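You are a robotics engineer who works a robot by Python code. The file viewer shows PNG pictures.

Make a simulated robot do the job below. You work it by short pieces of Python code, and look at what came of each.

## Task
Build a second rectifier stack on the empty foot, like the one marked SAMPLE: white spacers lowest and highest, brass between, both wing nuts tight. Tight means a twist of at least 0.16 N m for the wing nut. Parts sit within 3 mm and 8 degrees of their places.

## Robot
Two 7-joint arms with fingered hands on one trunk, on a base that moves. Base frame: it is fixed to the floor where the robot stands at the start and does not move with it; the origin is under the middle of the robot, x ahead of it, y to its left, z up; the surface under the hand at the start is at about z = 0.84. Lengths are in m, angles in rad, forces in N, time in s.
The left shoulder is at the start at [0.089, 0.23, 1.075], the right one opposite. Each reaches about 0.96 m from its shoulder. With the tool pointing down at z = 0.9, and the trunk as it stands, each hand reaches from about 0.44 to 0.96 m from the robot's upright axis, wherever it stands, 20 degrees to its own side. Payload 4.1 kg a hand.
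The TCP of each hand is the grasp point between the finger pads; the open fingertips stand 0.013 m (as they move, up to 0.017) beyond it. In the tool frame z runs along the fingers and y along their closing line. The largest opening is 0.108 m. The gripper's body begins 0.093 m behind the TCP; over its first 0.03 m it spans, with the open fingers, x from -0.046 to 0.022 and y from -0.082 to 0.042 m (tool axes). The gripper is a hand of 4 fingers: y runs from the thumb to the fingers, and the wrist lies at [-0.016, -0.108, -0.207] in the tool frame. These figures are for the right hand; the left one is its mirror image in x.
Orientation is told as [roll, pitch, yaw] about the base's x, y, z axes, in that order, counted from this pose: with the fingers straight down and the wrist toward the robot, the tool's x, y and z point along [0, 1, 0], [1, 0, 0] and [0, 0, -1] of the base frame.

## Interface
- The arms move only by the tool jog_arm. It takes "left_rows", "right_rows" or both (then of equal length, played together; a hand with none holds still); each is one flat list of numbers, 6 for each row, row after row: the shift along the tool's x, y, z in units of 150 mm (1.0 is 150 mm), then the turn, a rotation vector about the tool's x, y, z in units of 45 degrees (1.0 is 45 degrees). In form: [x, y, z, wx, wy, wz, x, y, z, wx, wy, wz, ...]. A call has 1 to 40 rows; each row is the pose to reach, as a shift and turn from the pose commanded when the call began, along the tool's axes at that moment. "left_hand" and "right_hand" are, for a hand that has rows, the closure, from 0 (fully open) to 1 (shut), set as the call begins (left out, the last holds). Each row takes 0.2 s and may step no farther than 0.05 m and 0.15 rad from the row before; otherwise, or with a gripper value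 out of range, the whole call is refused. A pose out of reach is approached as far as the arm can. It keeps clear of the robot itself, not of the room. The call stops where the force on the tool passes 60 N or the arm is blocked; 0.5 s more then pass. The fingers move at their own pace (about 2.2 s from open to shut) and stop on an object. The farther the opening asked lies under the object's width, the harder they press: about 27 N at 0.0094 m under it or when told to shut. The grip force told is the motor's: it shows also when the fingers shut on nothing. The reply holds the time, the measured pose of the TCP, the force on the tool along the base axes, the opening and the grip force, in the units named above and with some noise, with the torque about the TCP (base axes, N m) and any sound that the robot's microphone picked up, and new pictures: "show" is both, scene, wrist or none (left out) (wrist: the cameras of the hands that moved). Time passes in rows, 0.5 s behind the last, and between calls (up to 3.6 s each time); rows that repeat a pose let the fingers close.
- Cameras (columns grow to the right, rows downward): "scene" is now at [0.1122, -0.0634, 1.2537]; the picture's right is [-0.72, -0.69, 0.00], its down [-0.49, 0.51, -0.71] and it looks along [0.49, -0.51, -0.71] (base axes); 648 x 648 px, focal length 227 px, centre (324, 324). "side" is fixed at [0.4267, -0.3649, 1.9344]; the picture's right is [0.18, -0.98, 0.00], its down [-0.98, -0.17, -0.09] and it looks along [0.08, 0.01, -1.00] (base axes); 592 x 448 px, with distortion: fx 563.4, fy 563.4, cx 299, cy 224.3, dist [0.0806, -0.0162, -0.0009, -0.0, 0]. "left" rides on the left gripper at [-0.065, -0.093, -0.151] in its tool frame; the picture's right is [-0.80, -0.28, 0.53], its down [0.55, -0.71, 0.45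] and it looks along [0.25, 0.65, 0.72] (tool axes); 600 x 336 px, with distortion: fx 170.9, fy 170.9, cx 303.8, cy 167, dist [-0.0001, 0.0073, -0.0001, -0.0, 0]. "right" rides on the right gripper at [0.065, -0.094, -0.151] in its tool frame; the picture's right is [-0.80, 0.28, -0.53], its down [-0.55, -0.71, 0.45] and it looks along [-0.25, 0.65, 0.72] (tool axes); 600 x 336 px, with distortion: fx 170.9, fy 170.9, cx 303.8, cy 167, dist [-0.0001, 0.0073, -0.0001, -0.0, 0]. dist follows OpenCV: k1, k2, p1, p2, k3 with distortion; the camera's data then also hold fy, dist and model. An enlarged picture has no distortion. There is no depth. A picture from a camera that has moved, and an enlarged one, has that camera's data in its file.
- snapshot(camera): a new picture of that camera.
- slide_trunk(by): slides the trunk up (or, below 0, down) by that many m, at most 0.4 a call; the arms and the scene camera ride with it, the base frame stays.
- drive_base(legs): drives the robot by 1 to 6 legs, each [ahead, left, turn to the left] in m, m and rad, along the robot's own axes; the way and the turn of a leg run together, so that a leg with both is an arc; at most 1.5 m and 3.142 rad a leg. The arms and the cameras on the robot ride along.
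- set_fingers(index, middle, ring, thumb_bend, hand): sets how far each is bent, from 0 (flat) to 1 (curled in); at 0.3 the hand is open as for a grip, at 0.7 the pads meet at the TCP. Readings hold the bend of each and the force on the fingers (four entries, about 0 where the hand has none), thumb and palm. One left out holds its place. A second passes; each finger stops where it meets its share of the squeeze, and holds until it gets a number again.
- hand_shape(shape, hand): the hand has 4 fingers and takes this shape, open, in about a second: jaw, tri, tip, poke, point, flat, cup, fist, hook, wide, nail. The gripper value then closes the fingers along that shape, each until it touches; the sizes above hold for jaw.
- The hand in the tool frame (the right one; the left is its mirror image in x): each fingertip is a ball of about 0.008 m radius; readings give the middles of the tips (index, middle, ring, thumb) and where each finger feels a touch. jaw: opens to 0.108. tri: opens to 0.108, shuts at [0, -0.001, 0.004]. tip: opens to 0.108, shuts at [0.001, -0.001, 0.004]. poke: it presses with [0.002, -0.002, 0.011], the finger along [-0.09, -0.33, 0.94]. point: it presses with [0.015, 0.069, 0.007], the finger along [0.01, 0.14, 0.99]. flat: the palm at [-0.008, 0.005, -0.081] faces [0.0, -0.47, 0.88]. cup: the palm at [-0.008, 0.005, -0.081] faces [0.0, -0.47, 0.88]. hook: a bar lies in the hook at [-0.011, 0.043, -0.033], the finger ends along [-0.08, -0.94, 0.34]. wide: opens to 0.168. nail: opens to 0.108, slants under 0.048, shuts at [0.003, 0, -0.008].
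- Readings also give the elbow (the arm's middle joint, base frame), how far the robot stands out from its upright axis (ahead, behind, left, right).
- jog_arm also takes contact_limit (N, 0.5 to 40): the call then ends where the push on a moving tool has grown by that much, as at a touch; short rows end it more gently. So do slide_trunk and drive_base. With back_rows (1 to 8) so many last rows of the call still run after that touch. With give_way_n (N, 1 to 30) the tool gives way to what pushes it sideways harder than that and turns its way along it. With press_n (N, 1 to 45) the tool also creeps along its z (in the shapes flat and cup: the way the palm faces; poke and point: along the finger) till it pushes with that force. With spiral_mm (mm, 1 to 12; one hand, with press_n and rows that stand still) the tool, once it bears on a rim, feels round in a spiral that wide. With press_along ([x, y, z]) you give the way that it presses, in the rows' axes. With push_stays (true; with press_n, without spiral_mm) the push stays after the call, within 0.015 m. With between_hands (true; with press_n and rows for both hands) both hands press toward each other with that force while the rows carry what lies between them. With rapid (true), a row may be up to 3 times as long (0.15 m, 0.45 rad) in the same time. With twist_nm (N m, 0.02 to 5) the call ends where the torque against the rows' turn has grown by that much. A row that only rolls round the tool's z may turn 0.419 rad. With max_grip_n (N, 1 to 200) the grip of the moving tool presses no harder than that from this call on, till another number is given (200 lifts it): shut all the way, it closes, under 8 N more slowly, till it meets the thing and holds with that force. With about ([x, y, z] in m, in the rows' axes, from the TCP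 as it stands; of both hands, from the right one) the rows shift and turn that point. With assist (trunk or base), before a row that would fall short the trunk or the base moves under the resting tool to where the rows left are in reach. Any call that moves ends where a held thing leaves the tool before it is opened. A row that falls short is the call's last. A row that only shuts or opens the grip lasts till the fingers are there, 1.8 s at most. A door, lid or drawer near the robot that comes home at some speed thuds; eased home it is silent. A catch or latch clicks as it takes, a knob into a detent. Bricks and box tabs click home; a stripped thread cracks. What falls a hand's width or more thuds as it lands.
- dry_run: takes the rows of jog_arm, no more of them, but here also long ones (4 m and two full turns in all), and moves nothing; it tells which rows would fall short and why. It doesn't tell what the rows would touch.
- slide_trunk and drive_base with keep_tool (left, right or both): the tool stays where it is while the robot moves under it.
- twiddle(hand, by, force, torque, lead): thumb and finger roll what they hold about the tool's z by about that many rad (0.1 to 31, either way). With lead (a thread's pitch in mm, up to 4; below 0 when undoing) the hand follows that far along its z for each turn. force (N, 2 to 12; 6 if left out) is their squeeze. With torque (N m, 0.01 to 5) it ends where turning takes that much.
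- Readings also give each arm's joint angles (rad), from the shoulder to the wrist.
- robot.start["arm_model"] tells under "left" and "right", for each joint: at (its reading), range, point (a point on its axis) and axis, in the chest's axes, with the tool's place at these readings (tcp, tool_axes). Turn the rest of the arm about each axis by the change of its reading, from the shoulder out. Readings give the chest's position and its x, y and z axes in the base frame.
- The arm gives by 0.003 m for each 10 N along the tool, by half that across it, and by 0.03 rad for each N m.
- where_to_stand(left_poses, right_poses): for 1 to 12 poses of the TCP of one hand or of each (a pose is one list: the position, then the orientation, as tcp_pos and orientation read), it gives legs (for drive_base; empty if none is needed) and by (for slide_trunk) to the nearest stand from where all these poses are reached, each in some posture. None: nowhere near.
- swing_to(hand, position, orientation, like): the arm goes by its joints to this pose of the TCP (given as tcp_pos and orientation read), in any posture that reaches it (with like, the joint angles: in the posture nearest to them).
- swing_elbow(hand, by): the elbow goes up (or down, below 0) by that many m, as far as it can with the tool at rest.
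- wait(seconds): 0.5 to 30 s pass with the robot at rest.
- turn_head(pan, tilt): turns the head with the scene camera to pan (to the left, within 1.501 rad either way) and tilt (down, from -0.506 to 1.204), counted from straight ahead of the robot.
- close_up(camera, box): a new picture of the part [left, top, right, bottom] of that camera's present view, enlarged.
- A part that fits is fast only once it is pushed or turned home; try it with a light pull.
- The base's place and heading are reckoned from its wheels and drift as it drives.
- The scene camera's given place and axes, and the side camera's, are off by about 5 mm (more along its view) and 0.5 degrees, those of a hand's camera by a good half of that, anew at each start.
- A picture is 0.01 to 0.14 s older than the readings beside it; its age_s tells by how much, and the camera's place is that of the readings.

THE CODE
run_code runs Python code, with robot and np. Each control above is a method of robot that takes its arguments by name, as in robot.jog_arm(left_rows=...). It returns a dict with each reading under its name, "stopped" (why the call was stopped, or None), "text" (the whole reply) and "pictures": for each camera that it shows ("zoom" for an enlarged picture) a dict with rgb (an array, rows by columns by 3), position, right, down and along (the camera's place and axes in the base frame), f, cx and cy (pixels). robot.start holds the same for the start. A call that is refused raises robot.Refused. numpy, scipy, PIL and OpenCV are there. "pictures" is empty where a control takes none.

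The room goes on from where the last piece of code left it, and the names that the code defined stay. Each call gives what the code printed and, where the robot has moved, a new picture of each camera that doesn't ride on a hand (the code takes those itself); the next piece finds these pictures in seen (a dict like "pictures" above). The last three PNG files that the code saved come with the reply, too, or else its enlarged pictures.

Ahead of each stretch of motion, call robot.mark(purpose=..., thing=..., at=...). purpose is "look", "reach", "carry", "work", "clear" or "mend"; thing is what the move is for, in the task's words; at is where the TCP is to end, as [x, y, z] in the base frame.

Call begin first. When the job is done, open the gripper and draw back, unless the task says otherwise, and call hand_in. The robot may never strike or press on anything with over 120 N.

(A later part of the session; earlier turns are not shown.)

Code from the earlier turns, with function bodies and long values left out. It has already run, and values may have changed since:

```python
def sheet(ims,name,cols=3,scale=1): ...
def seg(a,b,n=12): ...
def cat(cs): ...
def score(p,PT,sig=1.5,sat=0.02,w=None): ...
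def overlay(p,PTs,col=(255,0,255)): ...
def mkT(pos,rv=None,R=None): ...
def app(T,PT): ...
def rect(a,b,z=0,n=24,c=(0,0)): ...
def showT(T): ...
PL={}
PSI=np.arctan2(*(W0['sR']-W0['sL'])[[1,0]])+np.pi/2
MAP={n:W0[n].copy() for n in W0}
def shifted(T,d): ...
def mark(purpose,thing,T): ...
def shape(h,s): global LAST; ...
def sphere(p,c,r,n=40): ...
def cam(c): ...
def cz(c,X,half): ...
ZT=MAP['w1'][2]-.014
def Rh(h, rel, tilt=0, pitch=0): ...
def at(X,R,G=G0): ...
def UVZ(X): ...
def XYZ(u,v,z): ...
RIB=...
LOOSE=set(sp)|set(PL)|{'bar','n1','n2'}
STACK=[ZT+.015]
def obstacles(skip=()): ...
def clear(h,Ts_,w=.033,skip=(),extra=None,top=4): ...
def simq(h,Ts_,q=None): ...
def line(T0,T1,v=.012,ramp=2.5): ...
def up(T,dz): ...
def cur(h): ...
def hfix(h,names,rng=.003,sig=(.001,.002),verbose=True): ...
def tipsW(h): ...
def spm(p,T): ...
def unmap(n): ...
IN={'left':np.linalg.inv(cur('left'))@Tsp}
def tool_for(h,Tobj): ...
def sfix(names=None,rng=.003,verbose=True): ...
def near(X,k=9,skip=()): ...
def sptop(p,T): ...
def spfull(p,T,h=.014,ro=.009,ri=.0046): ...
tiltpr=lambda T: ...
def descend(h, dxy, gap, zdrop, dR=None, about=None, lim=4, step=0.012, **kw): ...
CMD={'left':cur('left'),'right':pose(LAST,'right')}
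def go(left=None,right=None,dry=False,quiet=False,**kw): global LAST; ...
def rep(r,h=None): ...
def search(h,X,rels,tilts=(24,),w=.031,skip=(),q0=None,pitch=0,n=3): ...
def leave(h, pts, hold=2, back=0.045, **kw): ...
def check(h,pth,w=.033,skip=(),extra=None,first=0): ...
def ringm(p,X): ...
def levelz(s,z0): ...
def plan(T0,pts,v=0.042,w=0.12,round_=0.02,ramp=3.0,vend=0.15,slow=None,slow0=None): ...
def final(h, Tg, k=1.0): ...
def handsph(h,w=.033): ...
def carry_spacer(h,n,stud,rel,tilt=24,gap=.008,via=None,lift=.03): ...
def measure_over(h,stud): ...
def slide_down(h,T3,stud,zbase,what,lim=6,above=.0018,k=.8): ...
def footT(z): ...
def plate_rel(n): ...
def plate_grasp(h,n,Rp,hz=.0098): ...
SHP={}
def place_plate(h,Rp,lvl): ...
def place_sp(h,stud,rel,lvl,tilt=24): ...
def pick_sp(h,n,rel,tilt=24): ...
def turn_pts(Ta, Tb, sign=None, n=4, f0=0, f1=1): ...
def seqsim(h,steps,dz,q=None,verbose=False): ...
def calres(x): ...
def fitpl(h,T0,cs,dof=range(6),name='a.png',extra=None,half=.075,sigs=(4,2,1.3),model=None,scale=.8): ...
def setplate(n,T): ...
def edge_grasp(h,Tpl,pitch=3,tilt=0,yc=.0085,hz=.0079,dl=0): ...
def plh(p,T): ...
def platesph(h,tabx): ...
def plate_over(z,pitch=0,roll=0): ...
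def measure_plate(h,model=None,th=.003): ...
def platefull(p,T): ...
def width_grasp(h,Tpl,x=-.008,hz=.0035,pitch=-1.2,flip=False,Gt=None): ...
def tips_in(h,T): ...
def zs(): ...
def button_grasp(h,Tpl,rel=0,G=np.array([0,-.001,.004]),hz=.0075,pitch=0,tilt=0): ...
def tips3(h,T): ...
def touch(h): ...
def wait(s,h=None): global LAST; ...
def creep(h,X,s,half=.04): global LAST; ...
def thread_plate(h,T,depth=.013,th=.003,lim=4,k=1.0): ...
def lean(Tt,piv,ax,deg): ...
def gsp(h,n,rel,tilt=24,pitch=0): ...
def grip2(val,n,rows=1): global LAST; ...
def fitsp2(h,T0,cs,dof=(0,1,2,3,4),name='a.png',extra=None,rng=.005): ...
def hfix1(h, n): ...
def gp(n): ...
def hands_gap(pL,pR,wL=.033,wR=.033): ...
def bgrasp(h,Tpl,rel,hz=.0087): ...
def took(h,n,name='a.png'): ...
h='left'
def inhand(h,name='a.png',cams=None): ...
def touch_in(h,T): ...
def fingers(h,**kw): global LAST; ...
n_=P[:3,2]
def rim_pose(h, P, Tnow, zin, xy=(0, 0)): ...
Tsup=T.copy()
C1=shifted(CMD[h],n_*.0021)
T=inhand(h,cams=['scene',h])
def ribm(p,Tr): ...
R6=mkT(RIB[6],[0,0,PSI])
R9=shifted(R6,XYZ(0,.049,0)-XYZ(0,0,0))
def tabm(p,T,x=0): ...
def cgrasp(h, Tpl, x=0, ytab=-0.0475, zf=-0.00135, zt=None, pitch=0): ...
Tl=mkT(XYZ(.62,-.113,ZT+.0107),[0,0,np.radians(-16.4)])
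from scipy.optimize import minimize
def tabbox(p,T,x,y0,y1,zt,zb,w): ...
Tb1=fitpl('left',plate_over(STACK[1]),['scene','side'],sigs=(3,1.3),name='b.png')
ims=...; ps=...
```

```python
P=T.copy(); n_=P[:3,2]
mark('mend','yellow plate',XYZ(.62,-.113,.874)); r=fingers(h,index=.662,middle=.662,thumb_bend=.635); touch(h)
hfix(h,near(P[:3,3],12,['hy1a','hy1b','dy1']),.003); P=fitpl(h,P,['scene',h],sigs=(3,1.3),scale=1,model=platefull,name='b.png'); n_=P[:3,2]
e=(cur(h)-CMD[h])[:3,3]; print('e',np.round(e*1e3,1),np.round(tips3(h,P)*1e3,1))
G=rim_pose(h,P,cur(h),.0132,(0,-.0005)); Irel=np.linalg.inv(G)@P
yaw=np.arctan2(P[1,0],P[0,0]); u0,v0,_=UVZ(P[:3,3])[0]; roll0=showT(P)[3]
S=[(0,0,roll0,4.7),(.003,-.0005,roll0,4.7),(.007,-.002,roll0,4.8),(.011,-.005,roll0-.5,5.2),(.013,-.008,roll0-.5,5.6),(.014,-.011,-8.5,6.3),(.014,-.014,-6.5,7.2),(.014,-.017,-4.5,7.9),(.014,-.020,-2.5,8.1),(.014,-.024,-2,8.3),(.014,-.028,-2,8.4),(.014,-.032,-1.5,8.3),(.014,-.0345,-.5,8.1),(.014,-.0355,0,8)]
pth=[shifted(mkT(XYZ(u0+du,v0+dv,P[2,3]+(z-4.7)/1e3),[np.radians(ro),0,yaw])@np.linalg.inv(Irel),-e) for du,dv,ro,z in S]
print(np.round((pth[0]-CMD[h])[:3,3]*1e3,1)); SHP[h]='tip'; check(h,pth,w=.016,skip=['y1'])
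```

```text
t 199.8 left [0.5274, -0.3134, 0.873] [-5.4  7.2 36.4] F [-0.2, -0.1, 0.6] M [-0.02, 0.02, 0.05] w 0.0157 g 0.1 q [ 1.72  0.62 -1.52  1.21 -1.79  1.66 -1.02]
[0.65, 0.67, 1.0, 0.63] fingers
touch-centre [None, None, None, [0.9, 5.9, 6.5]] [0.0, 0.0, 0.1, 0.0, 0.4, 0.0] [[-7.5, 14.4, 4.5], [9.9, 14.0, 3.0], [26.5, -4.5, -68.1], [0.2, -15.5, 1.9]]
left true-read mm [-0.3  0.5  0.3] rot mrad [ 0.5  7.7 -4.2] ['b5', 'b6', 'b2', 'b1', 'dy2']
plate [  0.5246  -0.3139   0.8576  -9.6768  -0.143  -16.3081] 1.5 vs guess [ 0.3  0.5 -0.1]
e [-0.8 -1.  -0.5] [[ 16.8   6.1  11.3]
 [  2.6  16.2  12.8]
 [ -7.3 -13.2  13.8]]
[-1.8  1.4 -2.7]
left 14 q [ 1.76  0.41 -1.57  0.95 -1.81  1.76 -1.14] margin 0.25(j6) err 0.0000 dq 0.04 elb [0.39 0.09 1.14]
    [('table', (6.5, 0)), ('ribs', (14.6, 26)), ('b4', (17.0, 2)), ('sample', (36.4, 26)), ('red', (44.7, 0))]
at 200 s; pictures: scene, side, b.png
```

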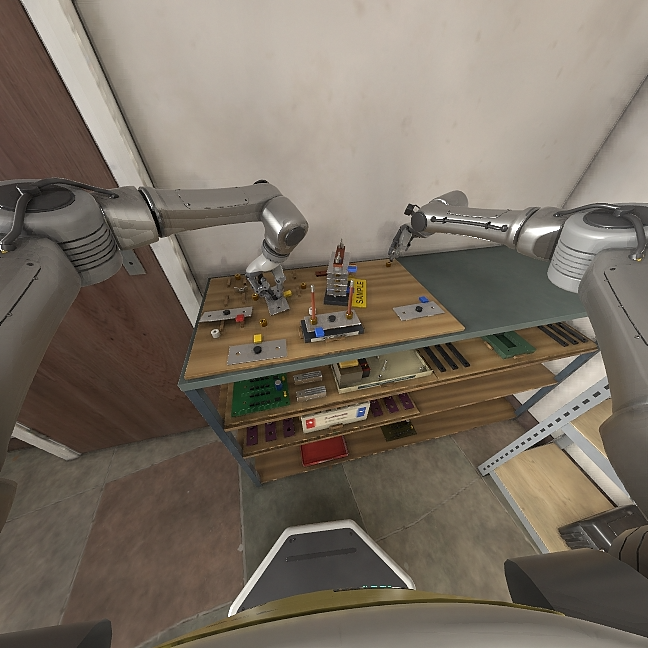

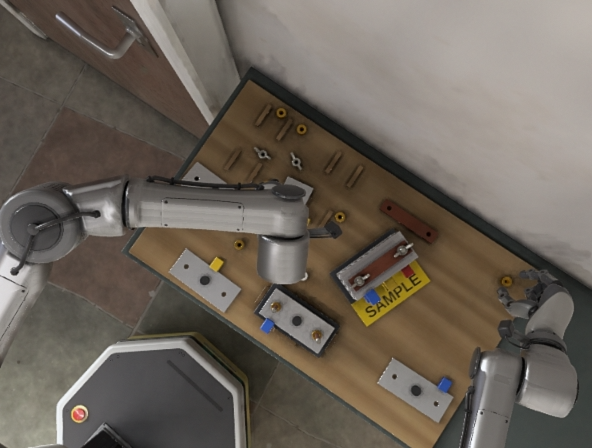

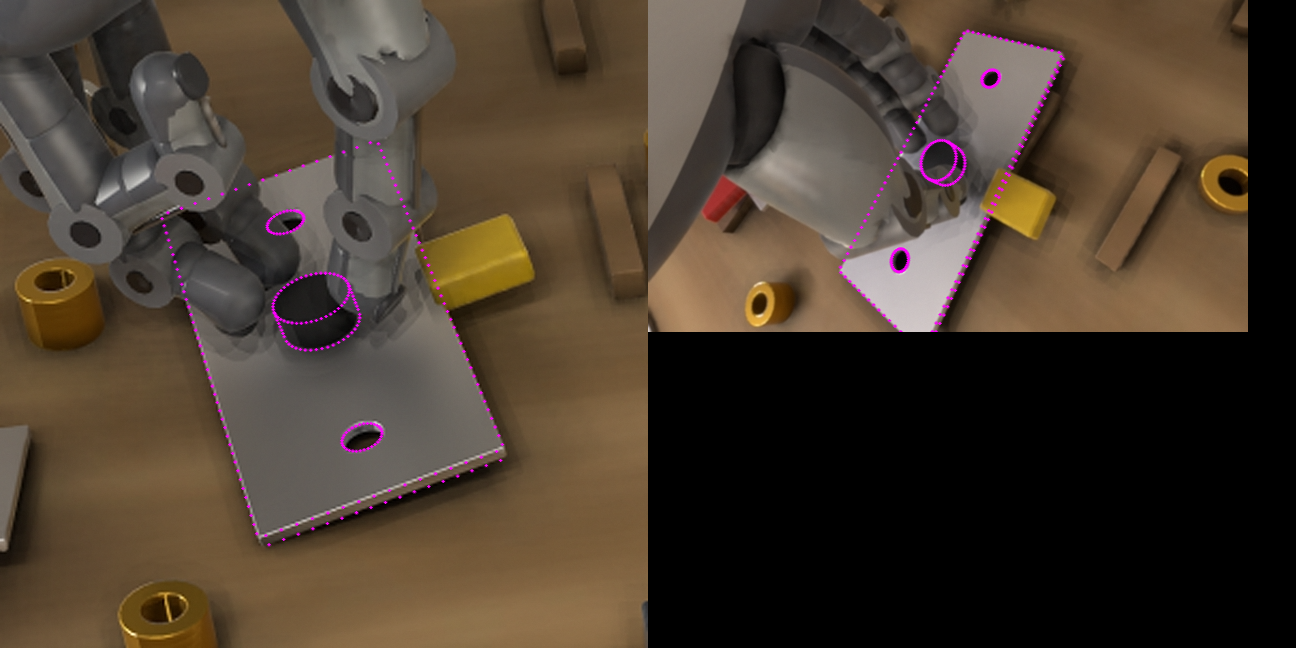

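```python
mark('carry','yellow plate',pth[-1]); r=go(left=[pth[0]]*2+pth,press_n=2.); touch(h)
IN[h]=Irel; T=inhand(h,cams=['scene',h]); print(UVZ(T[:3,3]))
```

```text
t 203.5 left [0.5232, -0.3517, 0.8732] [-0.2  0.1 36.7] F [-0.6, -0.1, 2.8] M [-0.07, -0.01, 0.03] w 0.0149 g 2.0 q [ 1.76  0.41 -1.57  0.95 -1.81  1.75 -1.14]
   read-cmd mm [0. 0. 0.] mrad [0. 0. 0.]
touch-centre [[0.6, 1.0, 9.2], [1.8, -4.7, 7.4], None, [-2.1, -0.9, 8.5]] [1.5, 0.4, 0.0, 0.0, 2.3, 0.0] [[-7.7, 11.5, 3.9], [10.2, 14.2, 3.3], [26.5, -4.5, -68.1], [-0.2, -17.1, 2.8]]
touch-centre [[0.6, 1.0, 9.2], [1.8, -4.7, 7.4], None, [-2.1, -0.9, 8.5]] [1.5, 0.4, 0.0, 0.0, 2.3, 0.0] [[-7.7, 11.5, 3.9], [10.2, 14.2, 3.3], [26.5, -4.5, -68.1], [-0.2, -17.1, 2.8]]
plate [  0.5204  -0.3493   0.8605  -0.0415   0.0158 -18.0094] 1.42 vs guess [-2.5  3.3 -0.3]
tips in plate [[16.5, 3.0, 9.6], [3.5, 15.5, 10.1], [-6.1, -16.0, 10.7]] IN [   0.0041   -0.0005    0.0134 -179.802    -0.2874  144.7171]
[[ 0.6168 -0.1114  0.8605]]
at 203 s; pictures: scene, side, a.png
```

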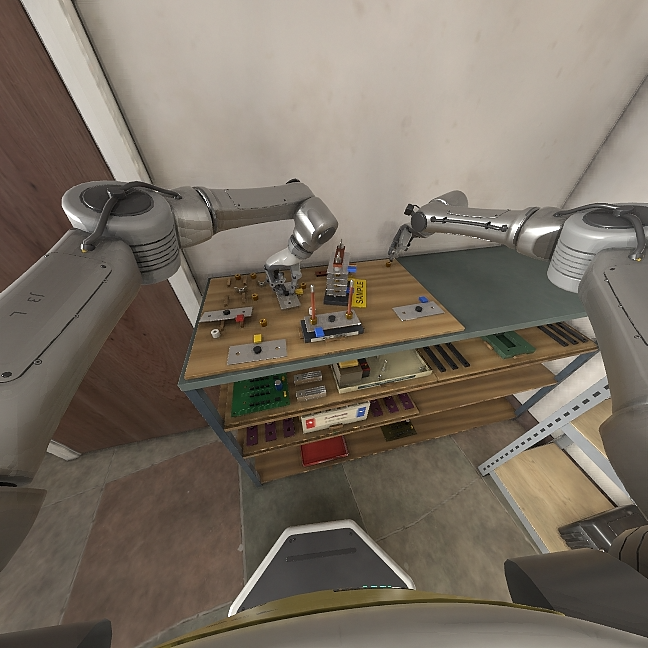

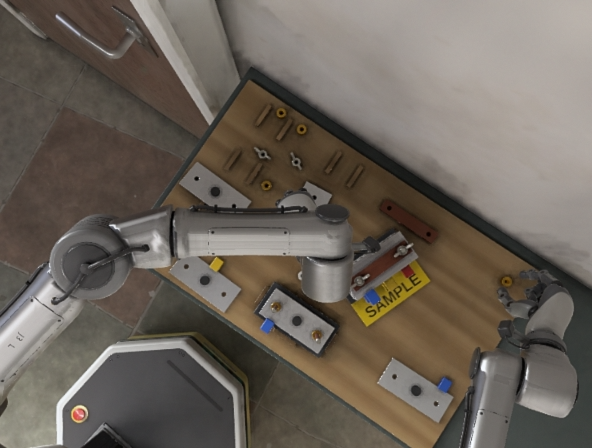

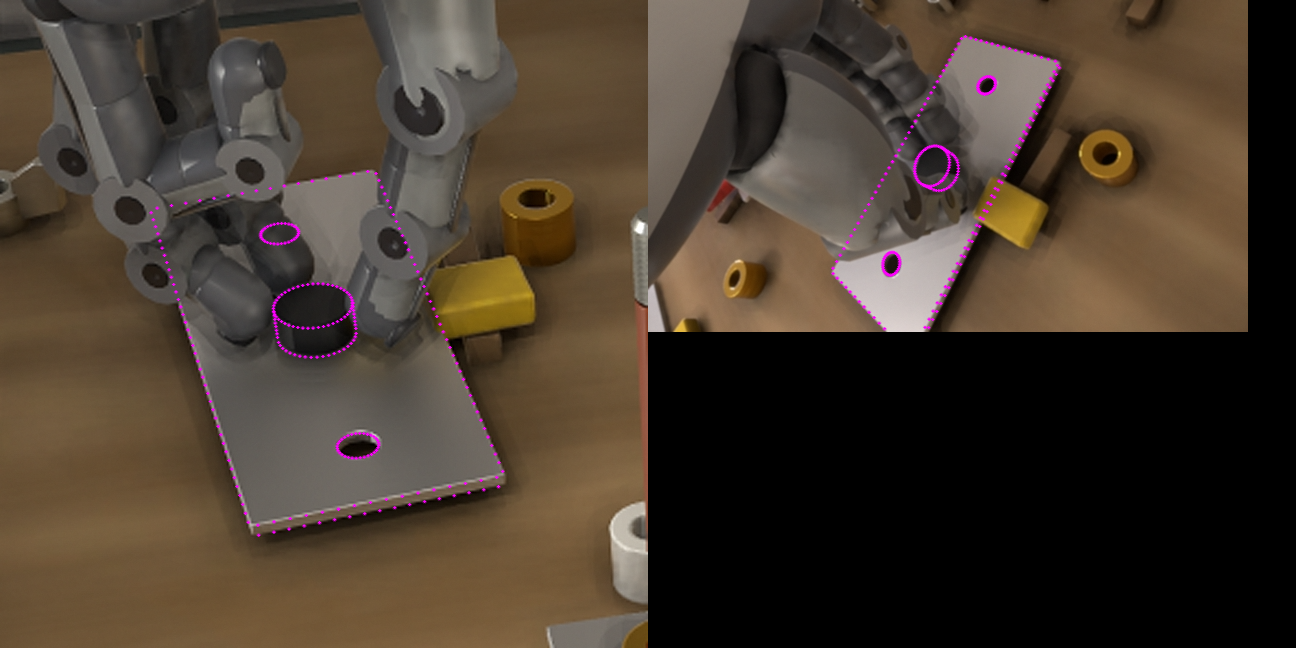

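```python
setplate('y1',T); LOOSE.add('y1'); Ty1=T.copy()
PD_T=.0025
def cgrasp(h,Tpl,x=0,ytab=-.050,zf=-.0015,pitch=0,tilt=0):
    F=footT(0); yc=(.028+ytab)/2; Tp=at(F[:3,3]+F[:3,0]*x+F[:3,1]*yc+[0,0,zf],Rh(h,0,tilt,pitch),np.array([0,-.0005,.0042])); return Tpl@np.linalg.inv(F)@Tp
GY=cgrasp('right',Ty1,x=-.003); HR=up(GY,.06); print(UVZ(PL['red'][:3,3]))
pts=[up(CMD['right'],.05),mkT(XYZ(.62,-.44,1.03),R=Rh('right',0,18)),mkT(XYZ(.55,-.29,1.06),R=Rh('right',45,6)),mkT(XYZ(.585,-.15,1.045),R=Rh('right',88,0)),up(HR,.06),HR]
pR=plan(CMD['right'],pts,v=.04,w=.12,round_=.03,slow=(.02,.015)); check('right',pR,w=.033); print(clear('right',[HR],.108))
GRd=bgrasp('left',PL['red'],0,hz=.009); HL=shifted(GRd,PL['red'][:3,2]*.014); T0=CMD['left']
a=up(T0,.035); tp=turn_pts(a,up(HL,.03),n=3); tp[0][2,3]+=.015; tp[1][2,3]+=.015
pL=plan(T0,[a]+tp+[HL],v=.025,w=.10,round_=.02,slow=(.012,.006),slow0=(.008,.008)); check('left',pL,w=.02,first=2)
print(len(pL),len(pR),hands_gap(pL,pR,.02,.033),hands_gap([GRd],[HR,GY],.02,.108))
```

```text
[[0.5629 0.0563 0.8591]]
right 25 q [ 1.63  0.46 -1.16  0.98  2.11 -1.35 -0.96] margin 0.59(j6) err 0.0000 dq 0.14 elb [ 0.33 -0.38  1.11]
    [('b8', (31.3, 0)), ('wall', (35.4, 0)), ('y1', (42.2, 48)), ('table', (42.3, 0)), ('sample', (48.1, 31))]
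[('sample', (38.1, 0)), ('y1', (51.0, 0)), ('b5', (54.3, 0)), ('b4', (58.0, 0))]
left 20 q [ 1.59  1.13 -1.44  1.61 -1.7   1.22 -2.18] margin 0.23(j6) err 0.0000 dq 0.12 elb [0.33 0.36 1.15]
    [('red', (9.0, 34)), ('y1', (17.2, 0)), ('ribs', (19.3, 34)), ('table', (19.5, 34)), ('w1', (48.5, 34))]
20 25 (102, 19) (75, 0)
at 203 s; pictures: none, as the robot has not moved
```

```python
mark('reach','yellow plate',GY); r=go(left=pL,right=pR,left_hand=.81); print(r['left_shape'],r['left_fingertips'])
r=shape('right','tri'); SHP['right']='tip'
sfix(verbose=False); hfix('right',near(Ty1[:3,3],12,['hy1a','hy1b','dy1']),.003); print(np.round((cur('right')-CMD['right'])[:3,3]*1e3,1))
Ty1=fitpl('right',Ty1,['scene','right'],sigs=(3,1.3),scale=1,model=platefull,name='a.png'); setplate('y1',Ty1)
hfix('left',near(PL['red'][:3,3],12),.003); print(np.round((cur('left')-CMD['left'])[:3,3]*1e3,1))
P=fitpl('left',PL['red'],['scene','left','side'],sigs=(3,1.3),scale=1,model=platefull,name='b.png'); print(np.round(tips3('left',P)*1e3,1))
```

```text
t 209.6 left [0.5415, -0.176, 0.8843] [ -0.6  11.6 -26.2] F [0.3, -0.2, 0.2] M [-0.02, 0.01, 0.02] w 0.0223 g 0.0 q [ 1.59  1.13 -1.43  1.61 -1.7   1.22 -2.19]
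   read-cmd mm [-1.5  0.5 -1.4] mrad [-1.  4. -4.]
t 209.6 right [0.5141, -0.357, 0.9232] [ 0.  -0.1 71.9] F [-0.7, 0.9, 0.7] M [0.01, 0.01, -0.01] w 0.0347 g 0.1 q [ 1.63  0.45 -1.13  0.97  2.09 -1.36 -0.96]
   read-cmd mm [-0.2  1.4 -0. ] mrad [ 3. -1. -1.]
tri [[-0.0083, 0.0167, 0.0036], [0.0099, 0.0171, 0.0039], [0.0268, -0.0081, -0.0604], [0.0013, -0.0186, 0.0025]]
right tri [0.31, 0.36, 0.95, 0.3] [[0.009, 0.0588, 0.0043], [-0.0092, 0.0534, 0.0049], [-0.0268, -0.0079, -0.0598], [-0.0065, -0.0606, 0.0022]] 0.1026
right true-read mm [-0.2 -1.4 -0.1] rot mrad [-1.6 -1.4 -0.9] ['b4', 'w3', 'b6', 'hredb', 'hy2a', 'sL', 'hreda']
[-0.3  0.4 -0.1]
plate [  0.5205  -0.3498   0.8609   0.1587  -0.0321 -17.7532] 1.75 vs guess [ 0.1 -0.4  0.4]
left true-read mm [ 1.  -0.3  0.8] rot mrad [-0.3  0.2 -1.1] ['dred', 'hredb', 'w1', 'b4', 'b6', 'hy1a', 'dy1']
[-0.4  0.5 -0.5]
plate [   0.5384   -0.1743    0.859   -11.2858   -0.3562 -115.8257] 1.41 vs guess [ 0.1 -0.2 -0.1]
[[  8.3  16.   23. ]
 [ -9.9  16.5  22.6]
 [ -1.5 -19.2  24.2]]
at 211 s; pictures: scene, side, a.png, b.png
```

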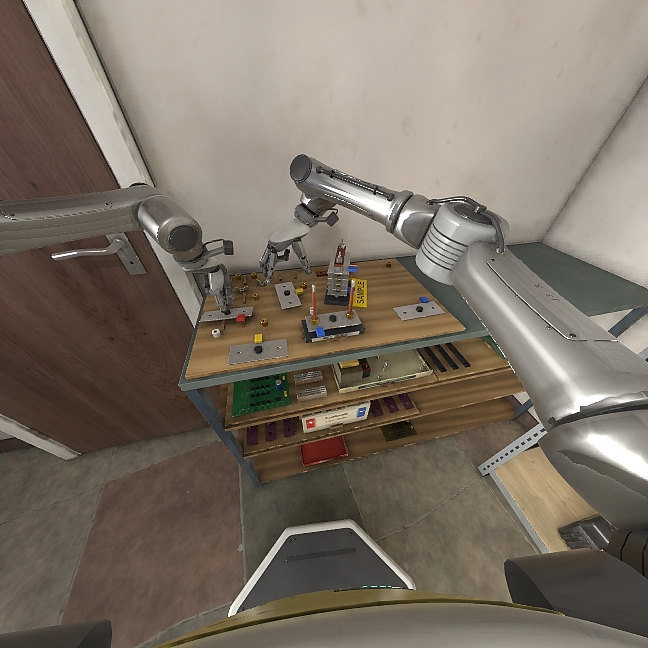

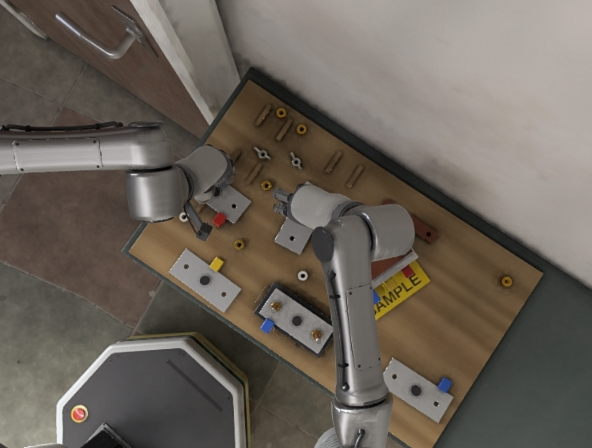

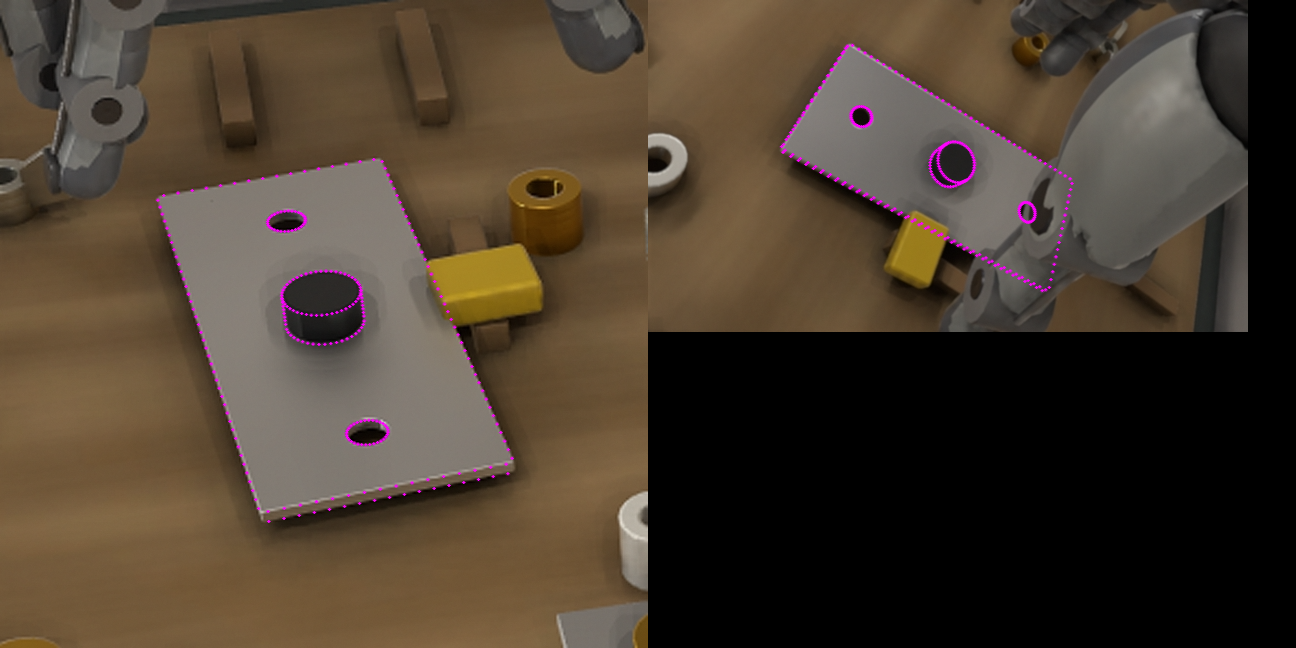

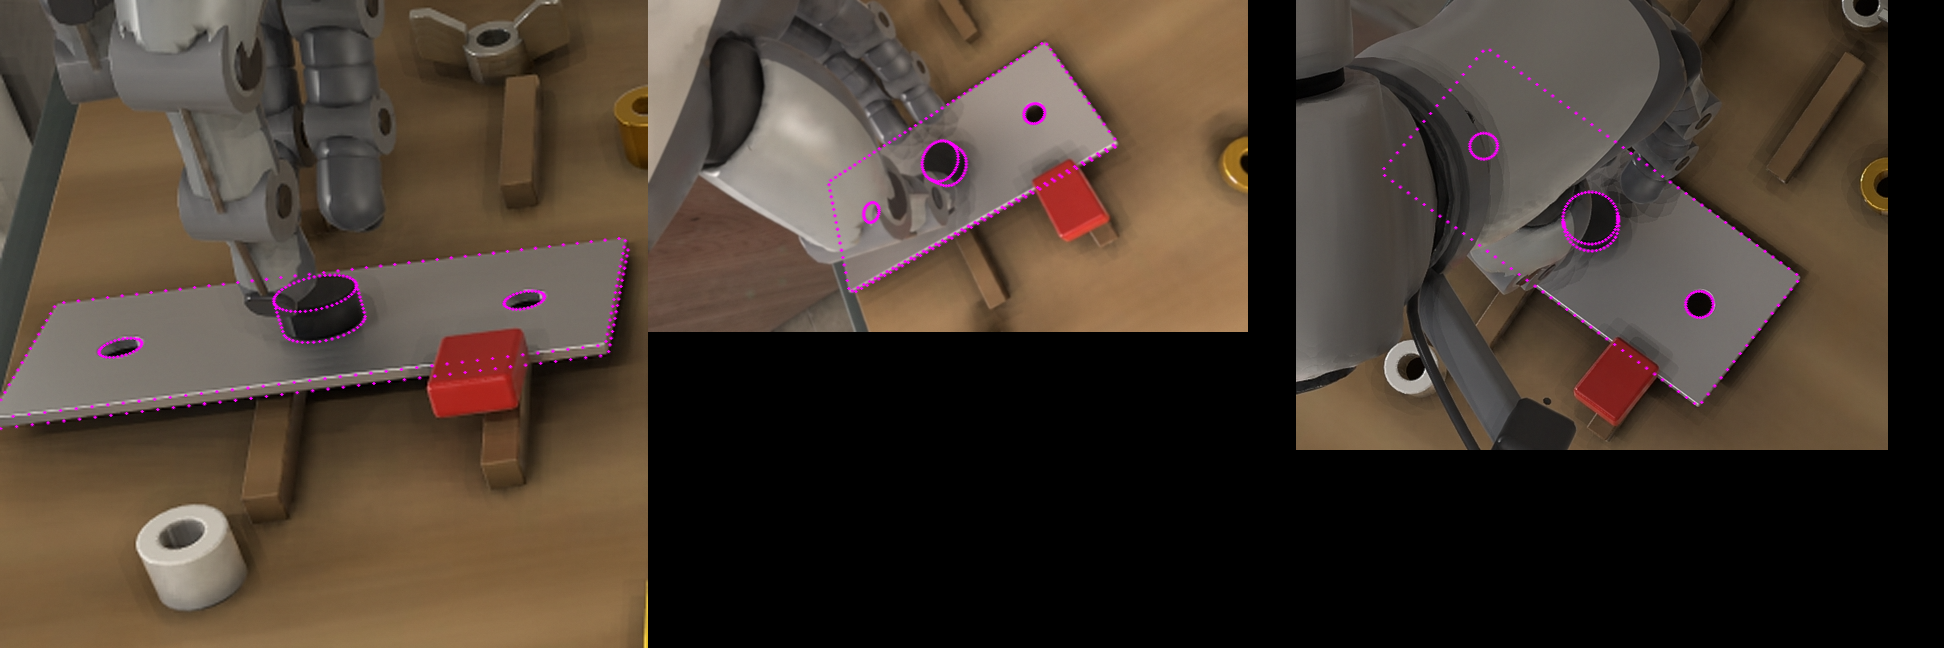

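```python
h='right'; GY=cgrasp(h,Ty1,x=-.003); Hh=final(h,up(GY,.016),1)
mark('reach','yellow plate',GY); r=go(right=line(CMD[h],Hh,.007),right_hand=.17); touch(h)
hfix(h,near(Ty1[:3,3],12),.003); print(np.round(tips3(h,Ty1)*1e3,1))
tw=tipsW(h); ps=[cz('scene',tw[0]+[0,0,.008],.03),cz('scene',tw[3]+[0,0,.008],.03),cz('left',tw[0]+[0,0,.008],.03)]
def vline(p,X): return seg(X-[0,0,.02],X+[0,0,.03],20)
sheet([overlay(p,[sphere(p,tw[i],.0077) for i in(0,3)]+[vline(p,tw[0]),vline(p,tw[3])]) for p in ps],'a.png',3,1)
```

```text
t 212.7 right [0.5143, -0.3591, 0.8795] [ 0.2 -0.1 72.4] F [0.2, 0.3, 0.3] M [0.01, 0.03, 0.05] w 0.0888 g 0.1 q [ 1.58  0.44 -1.17  0.98  2.09 -1.31 -1.  ]
   read-cmd mm [-0.4  0.1 -0.1] mrad [0. 4. 3.]
touch-centre [None, None, None, None] [0.0, 0.1, 0.0, 0.0, 0.0, 0.0] [[10.4, 53.2, 3.7], [-10.1, 53.0, 4.5], [-26.8, -7.9, -59.8], [-5.7, -53.3, 1.4]]
right true-read mm [-0.  -0.5  0.4] rot mrad [-2.3  0.2 -4. ] ['dy1', 'hy1a', 'w3', 'b6', 'hredb', 'dred']
[[-13.6  41.9  15.1]
 [  6.9  41.8  14.3]
 [  3.  -64.5  17.8]]
at 213 s; pictures: scene, side, a.png
```

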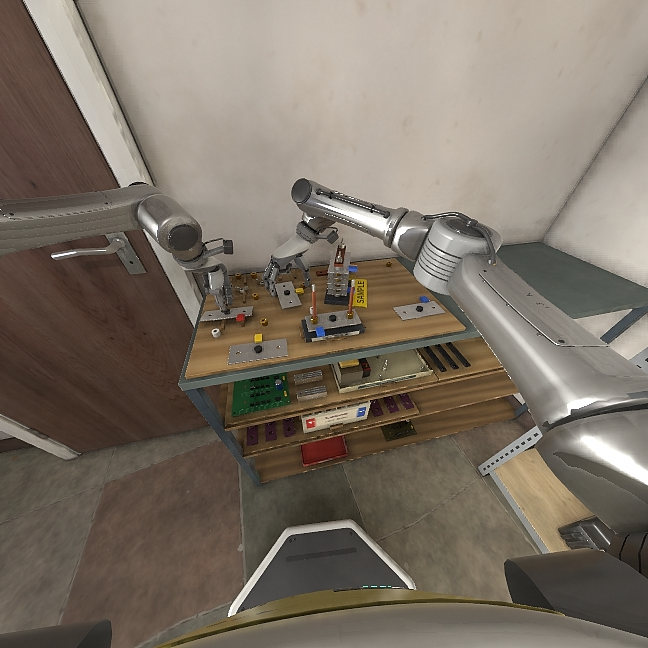

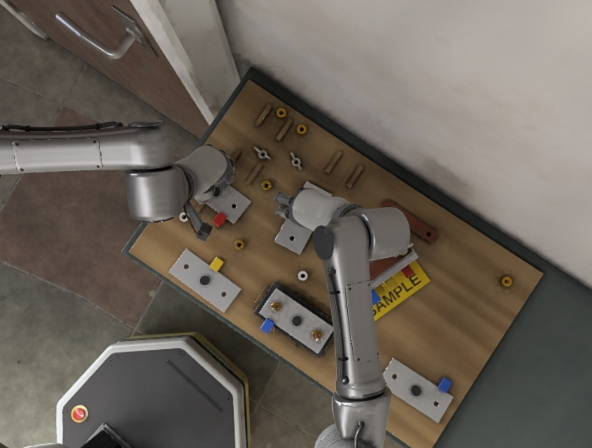

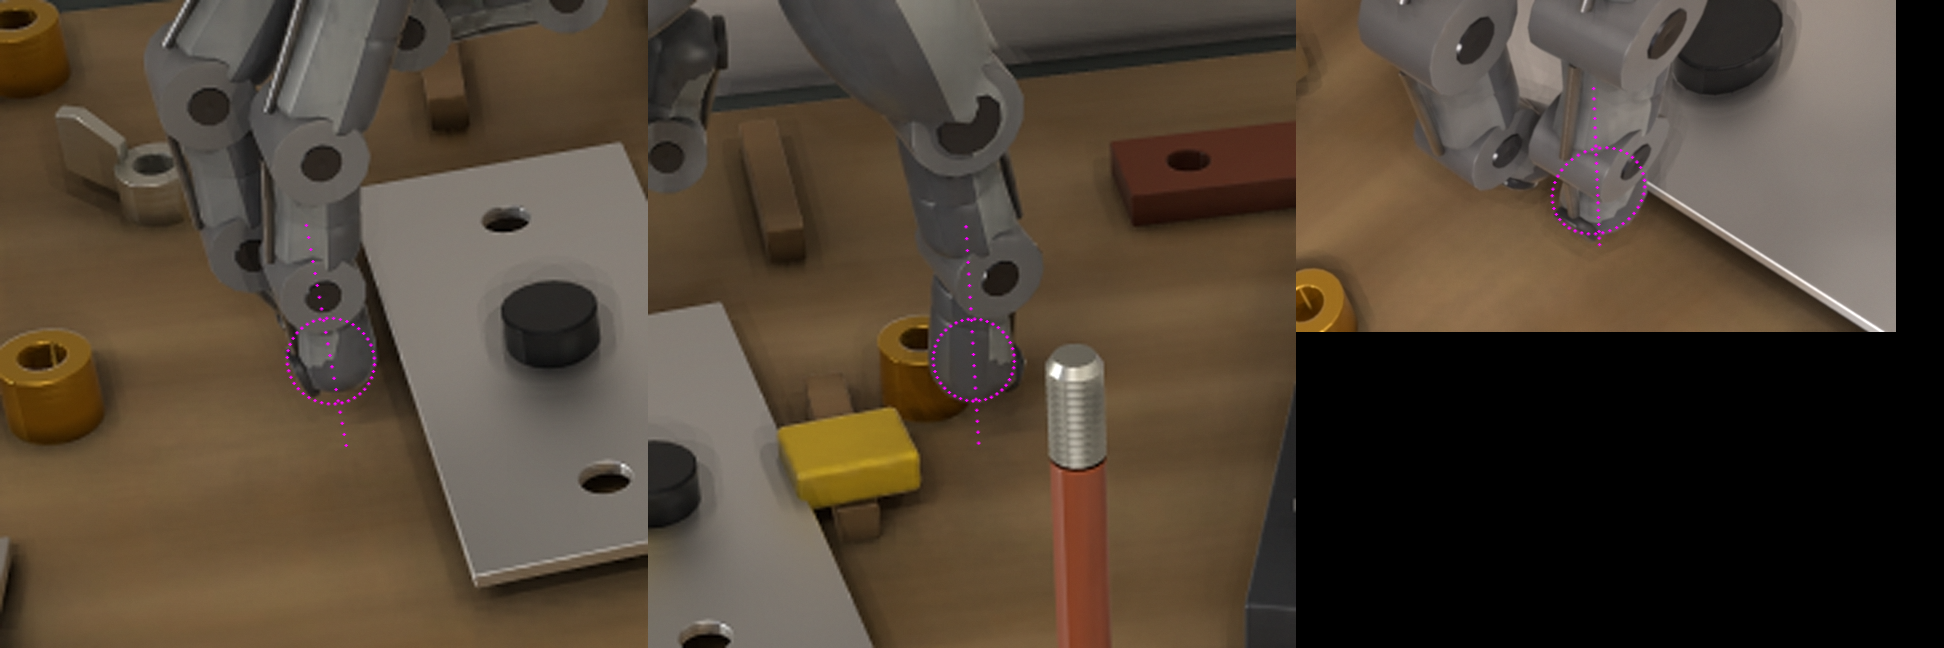

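```python
Tn=shifted(CMD[h],Ty1[:3,:3]@[.0005,.0003,-.0185]); pth=[up(Tn,z) for z in(.015,.011,.007,.004,.002,.001,0)]
r=go(right=pth,contact_limit=2.5); touch(h); hfix(h,near(Ty1[:3,3],12),.003); print(np.round(tips3(h,Ty1)*1e3,1))
if r['right_force'][2]>1.5: CMD_back=up(CMD[h],.0006)
else: CMD_back=CMD[h]
r=go(right=[CMD_back]*5,right_hand=1.,max_grip_n=7); touch(h)
unmap('y1'); IN[h]=np.linalg.inv(cur(h))@Ty1; T=inhand(h,cams=['scene',h]); touch_in(h,T)
```

```text
t 215.0 right [0.5148, -0.3592, 0.862] [ 0.2 -0.2 72.4] F [0.0, 0.0, 1.0] M [0.04, -0.01, -0.02] w 0.0884 g 0.0 q [ 1.56  0.43 -1.17  0.97  2.07 -1.3  -1.01]
  STOPPED stopped in row 7 (right hand): the force on the tool changed by as much as was asked; the commanded pose now lies on the row's line, as far along as the tool got
   read-cmd mm [-0.5 -0.2  0. ] mrad [2. 3. 3.]
touch-centre [None, [-4.3, 1.1, 8.3], None, None] [0.0, 1.0, 0.0, 0.1, 0.0, 0.0] [[10.4, 53.2, 3.7], [-10.1, 53.0, 4.5], [-26.8, -7.9, -59.8], [-5.7, -53.3, 1.4]]
right true-read mm [0.3 0.3 0.5] rot mrad [-0.6 -0.3 -1.5] ['hy1a', 'b5', 'w3', 'b6', 'hredb']
[[-12.9  42.8  -2. ]
 [  7.6  42.7  -2.9]
 [  3.6 -63.7   0.2]]
t 216.9 right [0.5149, -0.359, 0.8621] [ 0.2 -0.2 72.4] F [-0.4, 1.3, 0.5] M [0.04, -0.07, -0.01] w 0.073 g 7.4 q [ 1.56  0.43 -1.17  0.98  2.07 -1.3  -1.  ]
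   read-cmd mm [-0.4  0.   0.1] mrad [2. 3. 3.]
touch-centre [[-0.5, -5.2, 0.2], [-1.9, -4.1, 3.0], None, [0.7, 6.6, 0.2]] [4.5, 3.8, 0.0, 0.0, 7.0, 0.0] [[9.3, 46.0, 4.3], [-8.9, 46.6, 4.0], [-26.9, -5.8, -68.7], [-5.5, -43.9, 2.8]]
touch-centre [[-0.5, -5.2, 0.2], [-1.9, -4.1, 3.0], None, [0.7, 6.6, 0.2]] [4.5, 3.8, 0.0, 0.0, 7.0, 0.0] [[9.3, 46.0, 4.3], [-8.9, 46.6, 4.0], [-26.9, -5.8, -68.7], [-5.5, -43.9, 2.8]]
plate [  0.5208  -0.3478   0.8618  -0.0225  -0.0547 -17.5337] 1.51 vs guess [0.  1.7 0.5]
tips in plate [[-11.3, 33.9, -3.4], [6.9, 34.5, -3.1], [3.4, -56.0, -2.2]] IN [ -0.002    0.0121   0.0008 179.813    0.0862 179.9907]
  contact 0 [-10.8  28.7  -3.6] r 30.7 az 111
  contact 1 [ 8.8 30.4 -6.1] r 31.6 az 74
  contact 3 [  2.7 -49.4  -2.4] r 49.5 az -87
at 217 s; pictures: scene, side, a.png
```

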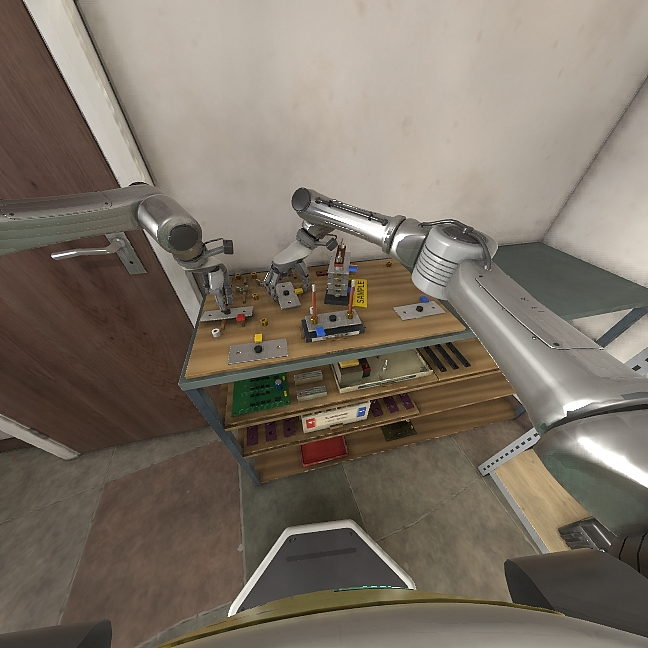

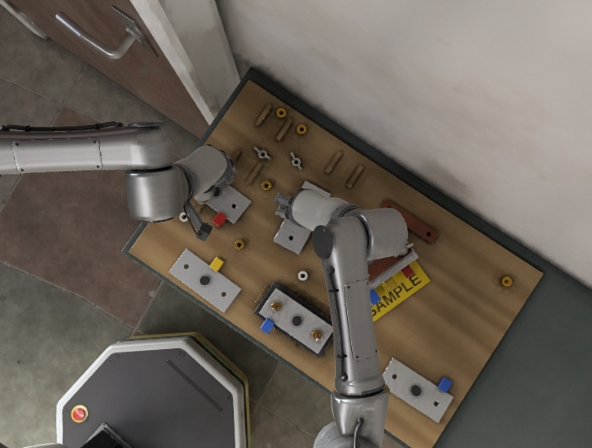

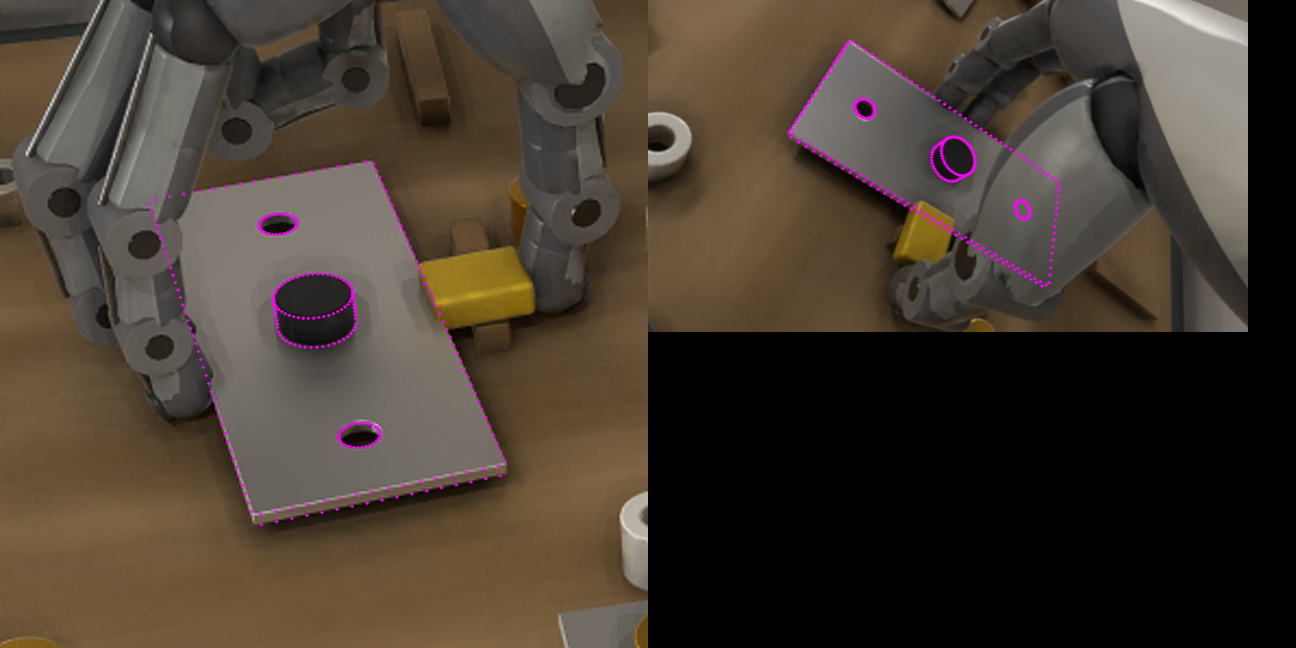

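```python
I0=IN[h].copy(); pth=[up(CMD[h],z) for z in (.003,.008,.014,.020,.025)]
mark('carry','yellow plate',pth[-1]); r=go(right=pth); T=inhand(h,cams=['scene',h]); touch_in(h,T); print(showT(I0))
```

```text
t 218.4 right [0.5146, -0.3598, 0.8879] [ 0.2 -0.1 72.4] F [-0.1, -0.4, -0.2] M [0.02, 0.0, 0.01] w 0.0755 g 7.1 q [ 1.58  0.44 -1.14  0.97  2.07 -1.33 -0.99]
   read-cmd mm [-0.7 -0.8  0.9] mrad [0. 4. 3.]
touch-centre [[0.1, -6.4, -0.3], [-0.3, -6.2, -1.1], None, [0.9, 5.6, -0.3]] [3.8, 3.4, 0.0, 0.0, 7.1, 0.1] [[10.5, 46.3, 5.1], [-8.9, 46.5, 4.3], [-26.9, -5.6, -71.8], [-5.5, -43.9, 2.8]]
plate [  0.5201  -0.3482   0.8862  -0.1013  -0.6181 -17.4883] 1.35 vs guess [-0.2 -0.1 -0.4]
tips in plate [[-12.4, 34.3, -3.7], [7.0, 34.5, -3.1], [3.6, -55.9, -1.8]] IN [ -0.0019   0.012    0.0012 179.8626   0.7031 179.9546]
  contact 0 [-12.5  27.9  -3.4] r 30.6 az 114
  contact 1 [ 7.3 28.3 -2. ] r 29.2 az 75
  contact 3 [  2.7 -50.3  -1.4] r 50.4 az -87
[ -0.002    0.0121   0.0008 179.813    0.0862 179.9907]
at 218 s; pictures: scene, side, a.png
```

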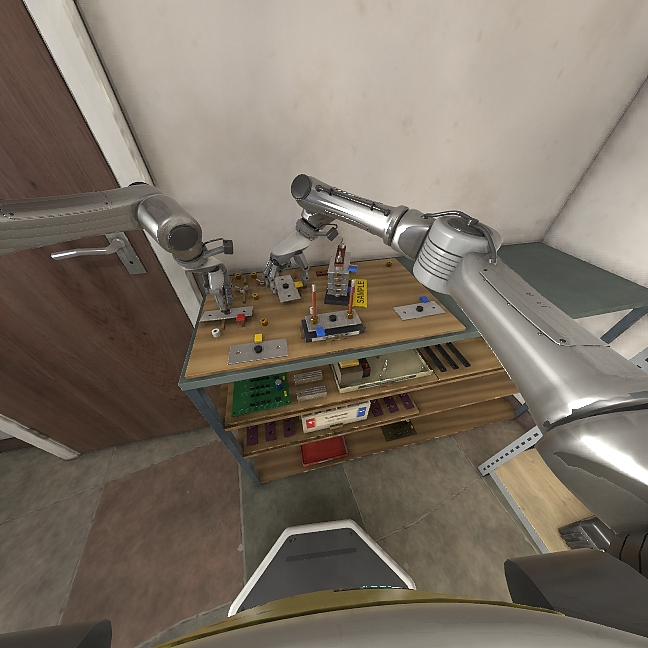

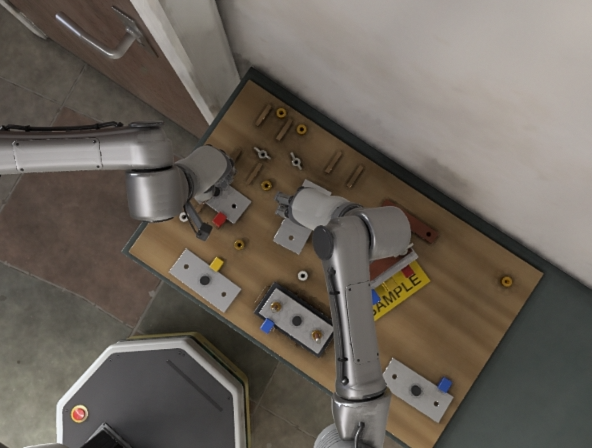

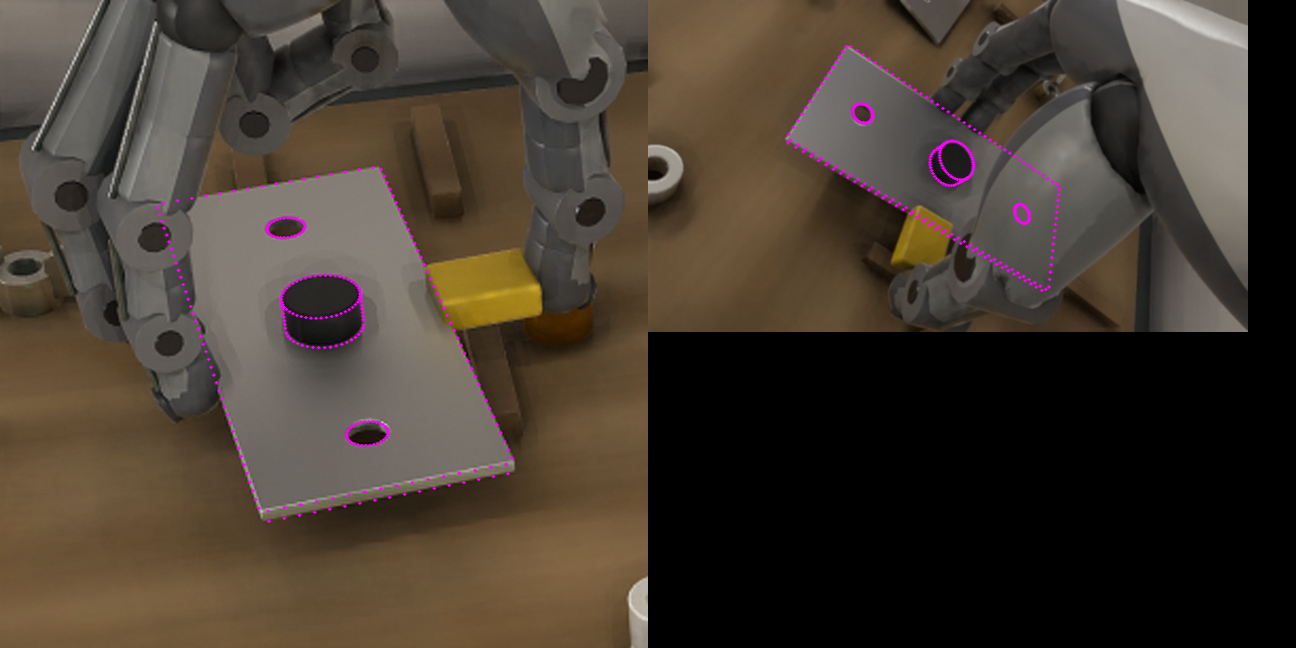

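```python
e=(cur(h)-CMD[h])[:3,3]; ZTIP=(MAP['sL'][2]+MAP['sR'][2])/2
T1=tool_for(h,plate_over(ZTIP+.0025+.008)); T0=CMD[h]
a=up(T0,.05); c=up(T1,.028); b=up(T0,.125); b[:2,3]+=.1*(T1-T0)[:2,3]
tp=turn_pts(b,c,n=4); b=mkT(b[:3,3],R=turn_pts(T0,c,n=8)[0][:3,:3]); tp=turn_pts(b,c,n=4,f1=.9)
pth=plan(T0,[a,b]+tp+[T1],v=.028,w=.11,round_=.02,slow=(.014,.007))
check(h,pth,w=.075,extra=platesph(h,0),skip=['y1']); print(hands_gap([CMD['left']],pth,.02,.075))
S=platesph(h,0); SL=handsph('left',.02); L=SL[:,:3]@CMD['left'][:3,:3].T+CMD['left'][:3,3]
print(min((np.linalg.norm((S[:,:3]@T_[:3,:3].T+T_[:3,3])[:,None]-L[None],axis=2)-SL[:,3]).min() for T_ in pth))
```

```text
right 24 q [ 2.01  1.08 -1.62  2.33  1.29 -1.21  1.66] margin 0.18(j4) err 0.0000 dq 0.19 elb [ 0.2  -0.54  1.26]
    [('sL', (7.0, 46)), ('sR', (7.0, 46)), ('sample', (25.7, 24)), ('ribs', (26.7, 0)), ('b5', (28.5, 0))]
(90, 2)
0.07713373840169764
at 218 s; pictures: none, as the robot has not moved
```

```python
print('before',showT(IN[h])); mark('carry','yellow plate',T1); r=go(right=pth); touch(h); T=measure_plate(h,platefull,.0025); print(showT(IN[h]))
```

```text
before [ -0.0019   0.012    0.0012 179.8626   0.7031 179.9546]
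t 224.4 right [0.3175, -0.3665, 1.0005] [  0.6   0.2 -23.5] F [-0.3, 0.8, -0.8] M [0.01, 0.0, -0.02] w 0.074 g 6.9 q [ 2.    1.07 -1.61  2.32  1.3  -1.21  1.65]
   read-cmd mm [-0.6 -0.5  0.6] mrad [1. 5. 2.]
touch-centre [[-0.7, -5.1, 0.4], [-0.2, -6.9, -0.2], None, [1.3, 6.0, 0.1]] [4.0, 3.3, 0.1, 0.0, 7.3, 0.0] [[10.5, 45.4, 4.0], [-8.9, 46.5, 4.3], [-26.9, -5.6, -71.8], [-5.5, -43.9, 2.8]]
right true-read mm [ 0.9  0.2 -0.5] rot mrad [ 1.2 -1.9  0.3] ['hy2a', 'b6', 'dy2', 'b5', 'hbl2b', 'hy2b', 'hredb', 'dbl2', 'b4']
true-cmd [ 0.3 -0.3  0.2] [4.0, 3.3, 0.1, 0.0, 7.3, 0.0] [0.0105, 0.0454, 0.004] [-0.0055, -0.0439, 0.0028]
plate [   0.3285   -0.3728    0.9979   -0.6597    1.366  -112.9408] 1.16 vs guess [-0.1  0.  -0.8]
sL hole bottom - stud, u v z mm [-0.3 -0.1  8.3]
sR hole bottom - stud, u v z mm [ 0.8 -0.   6.2]
rel foot rpy [-0.66  1.37  0.69]
[ -0.0019   0.0119   0.002  179.5047  -0.6285 179.4614]
at 224 s; pictures: scene, side, a.png
```

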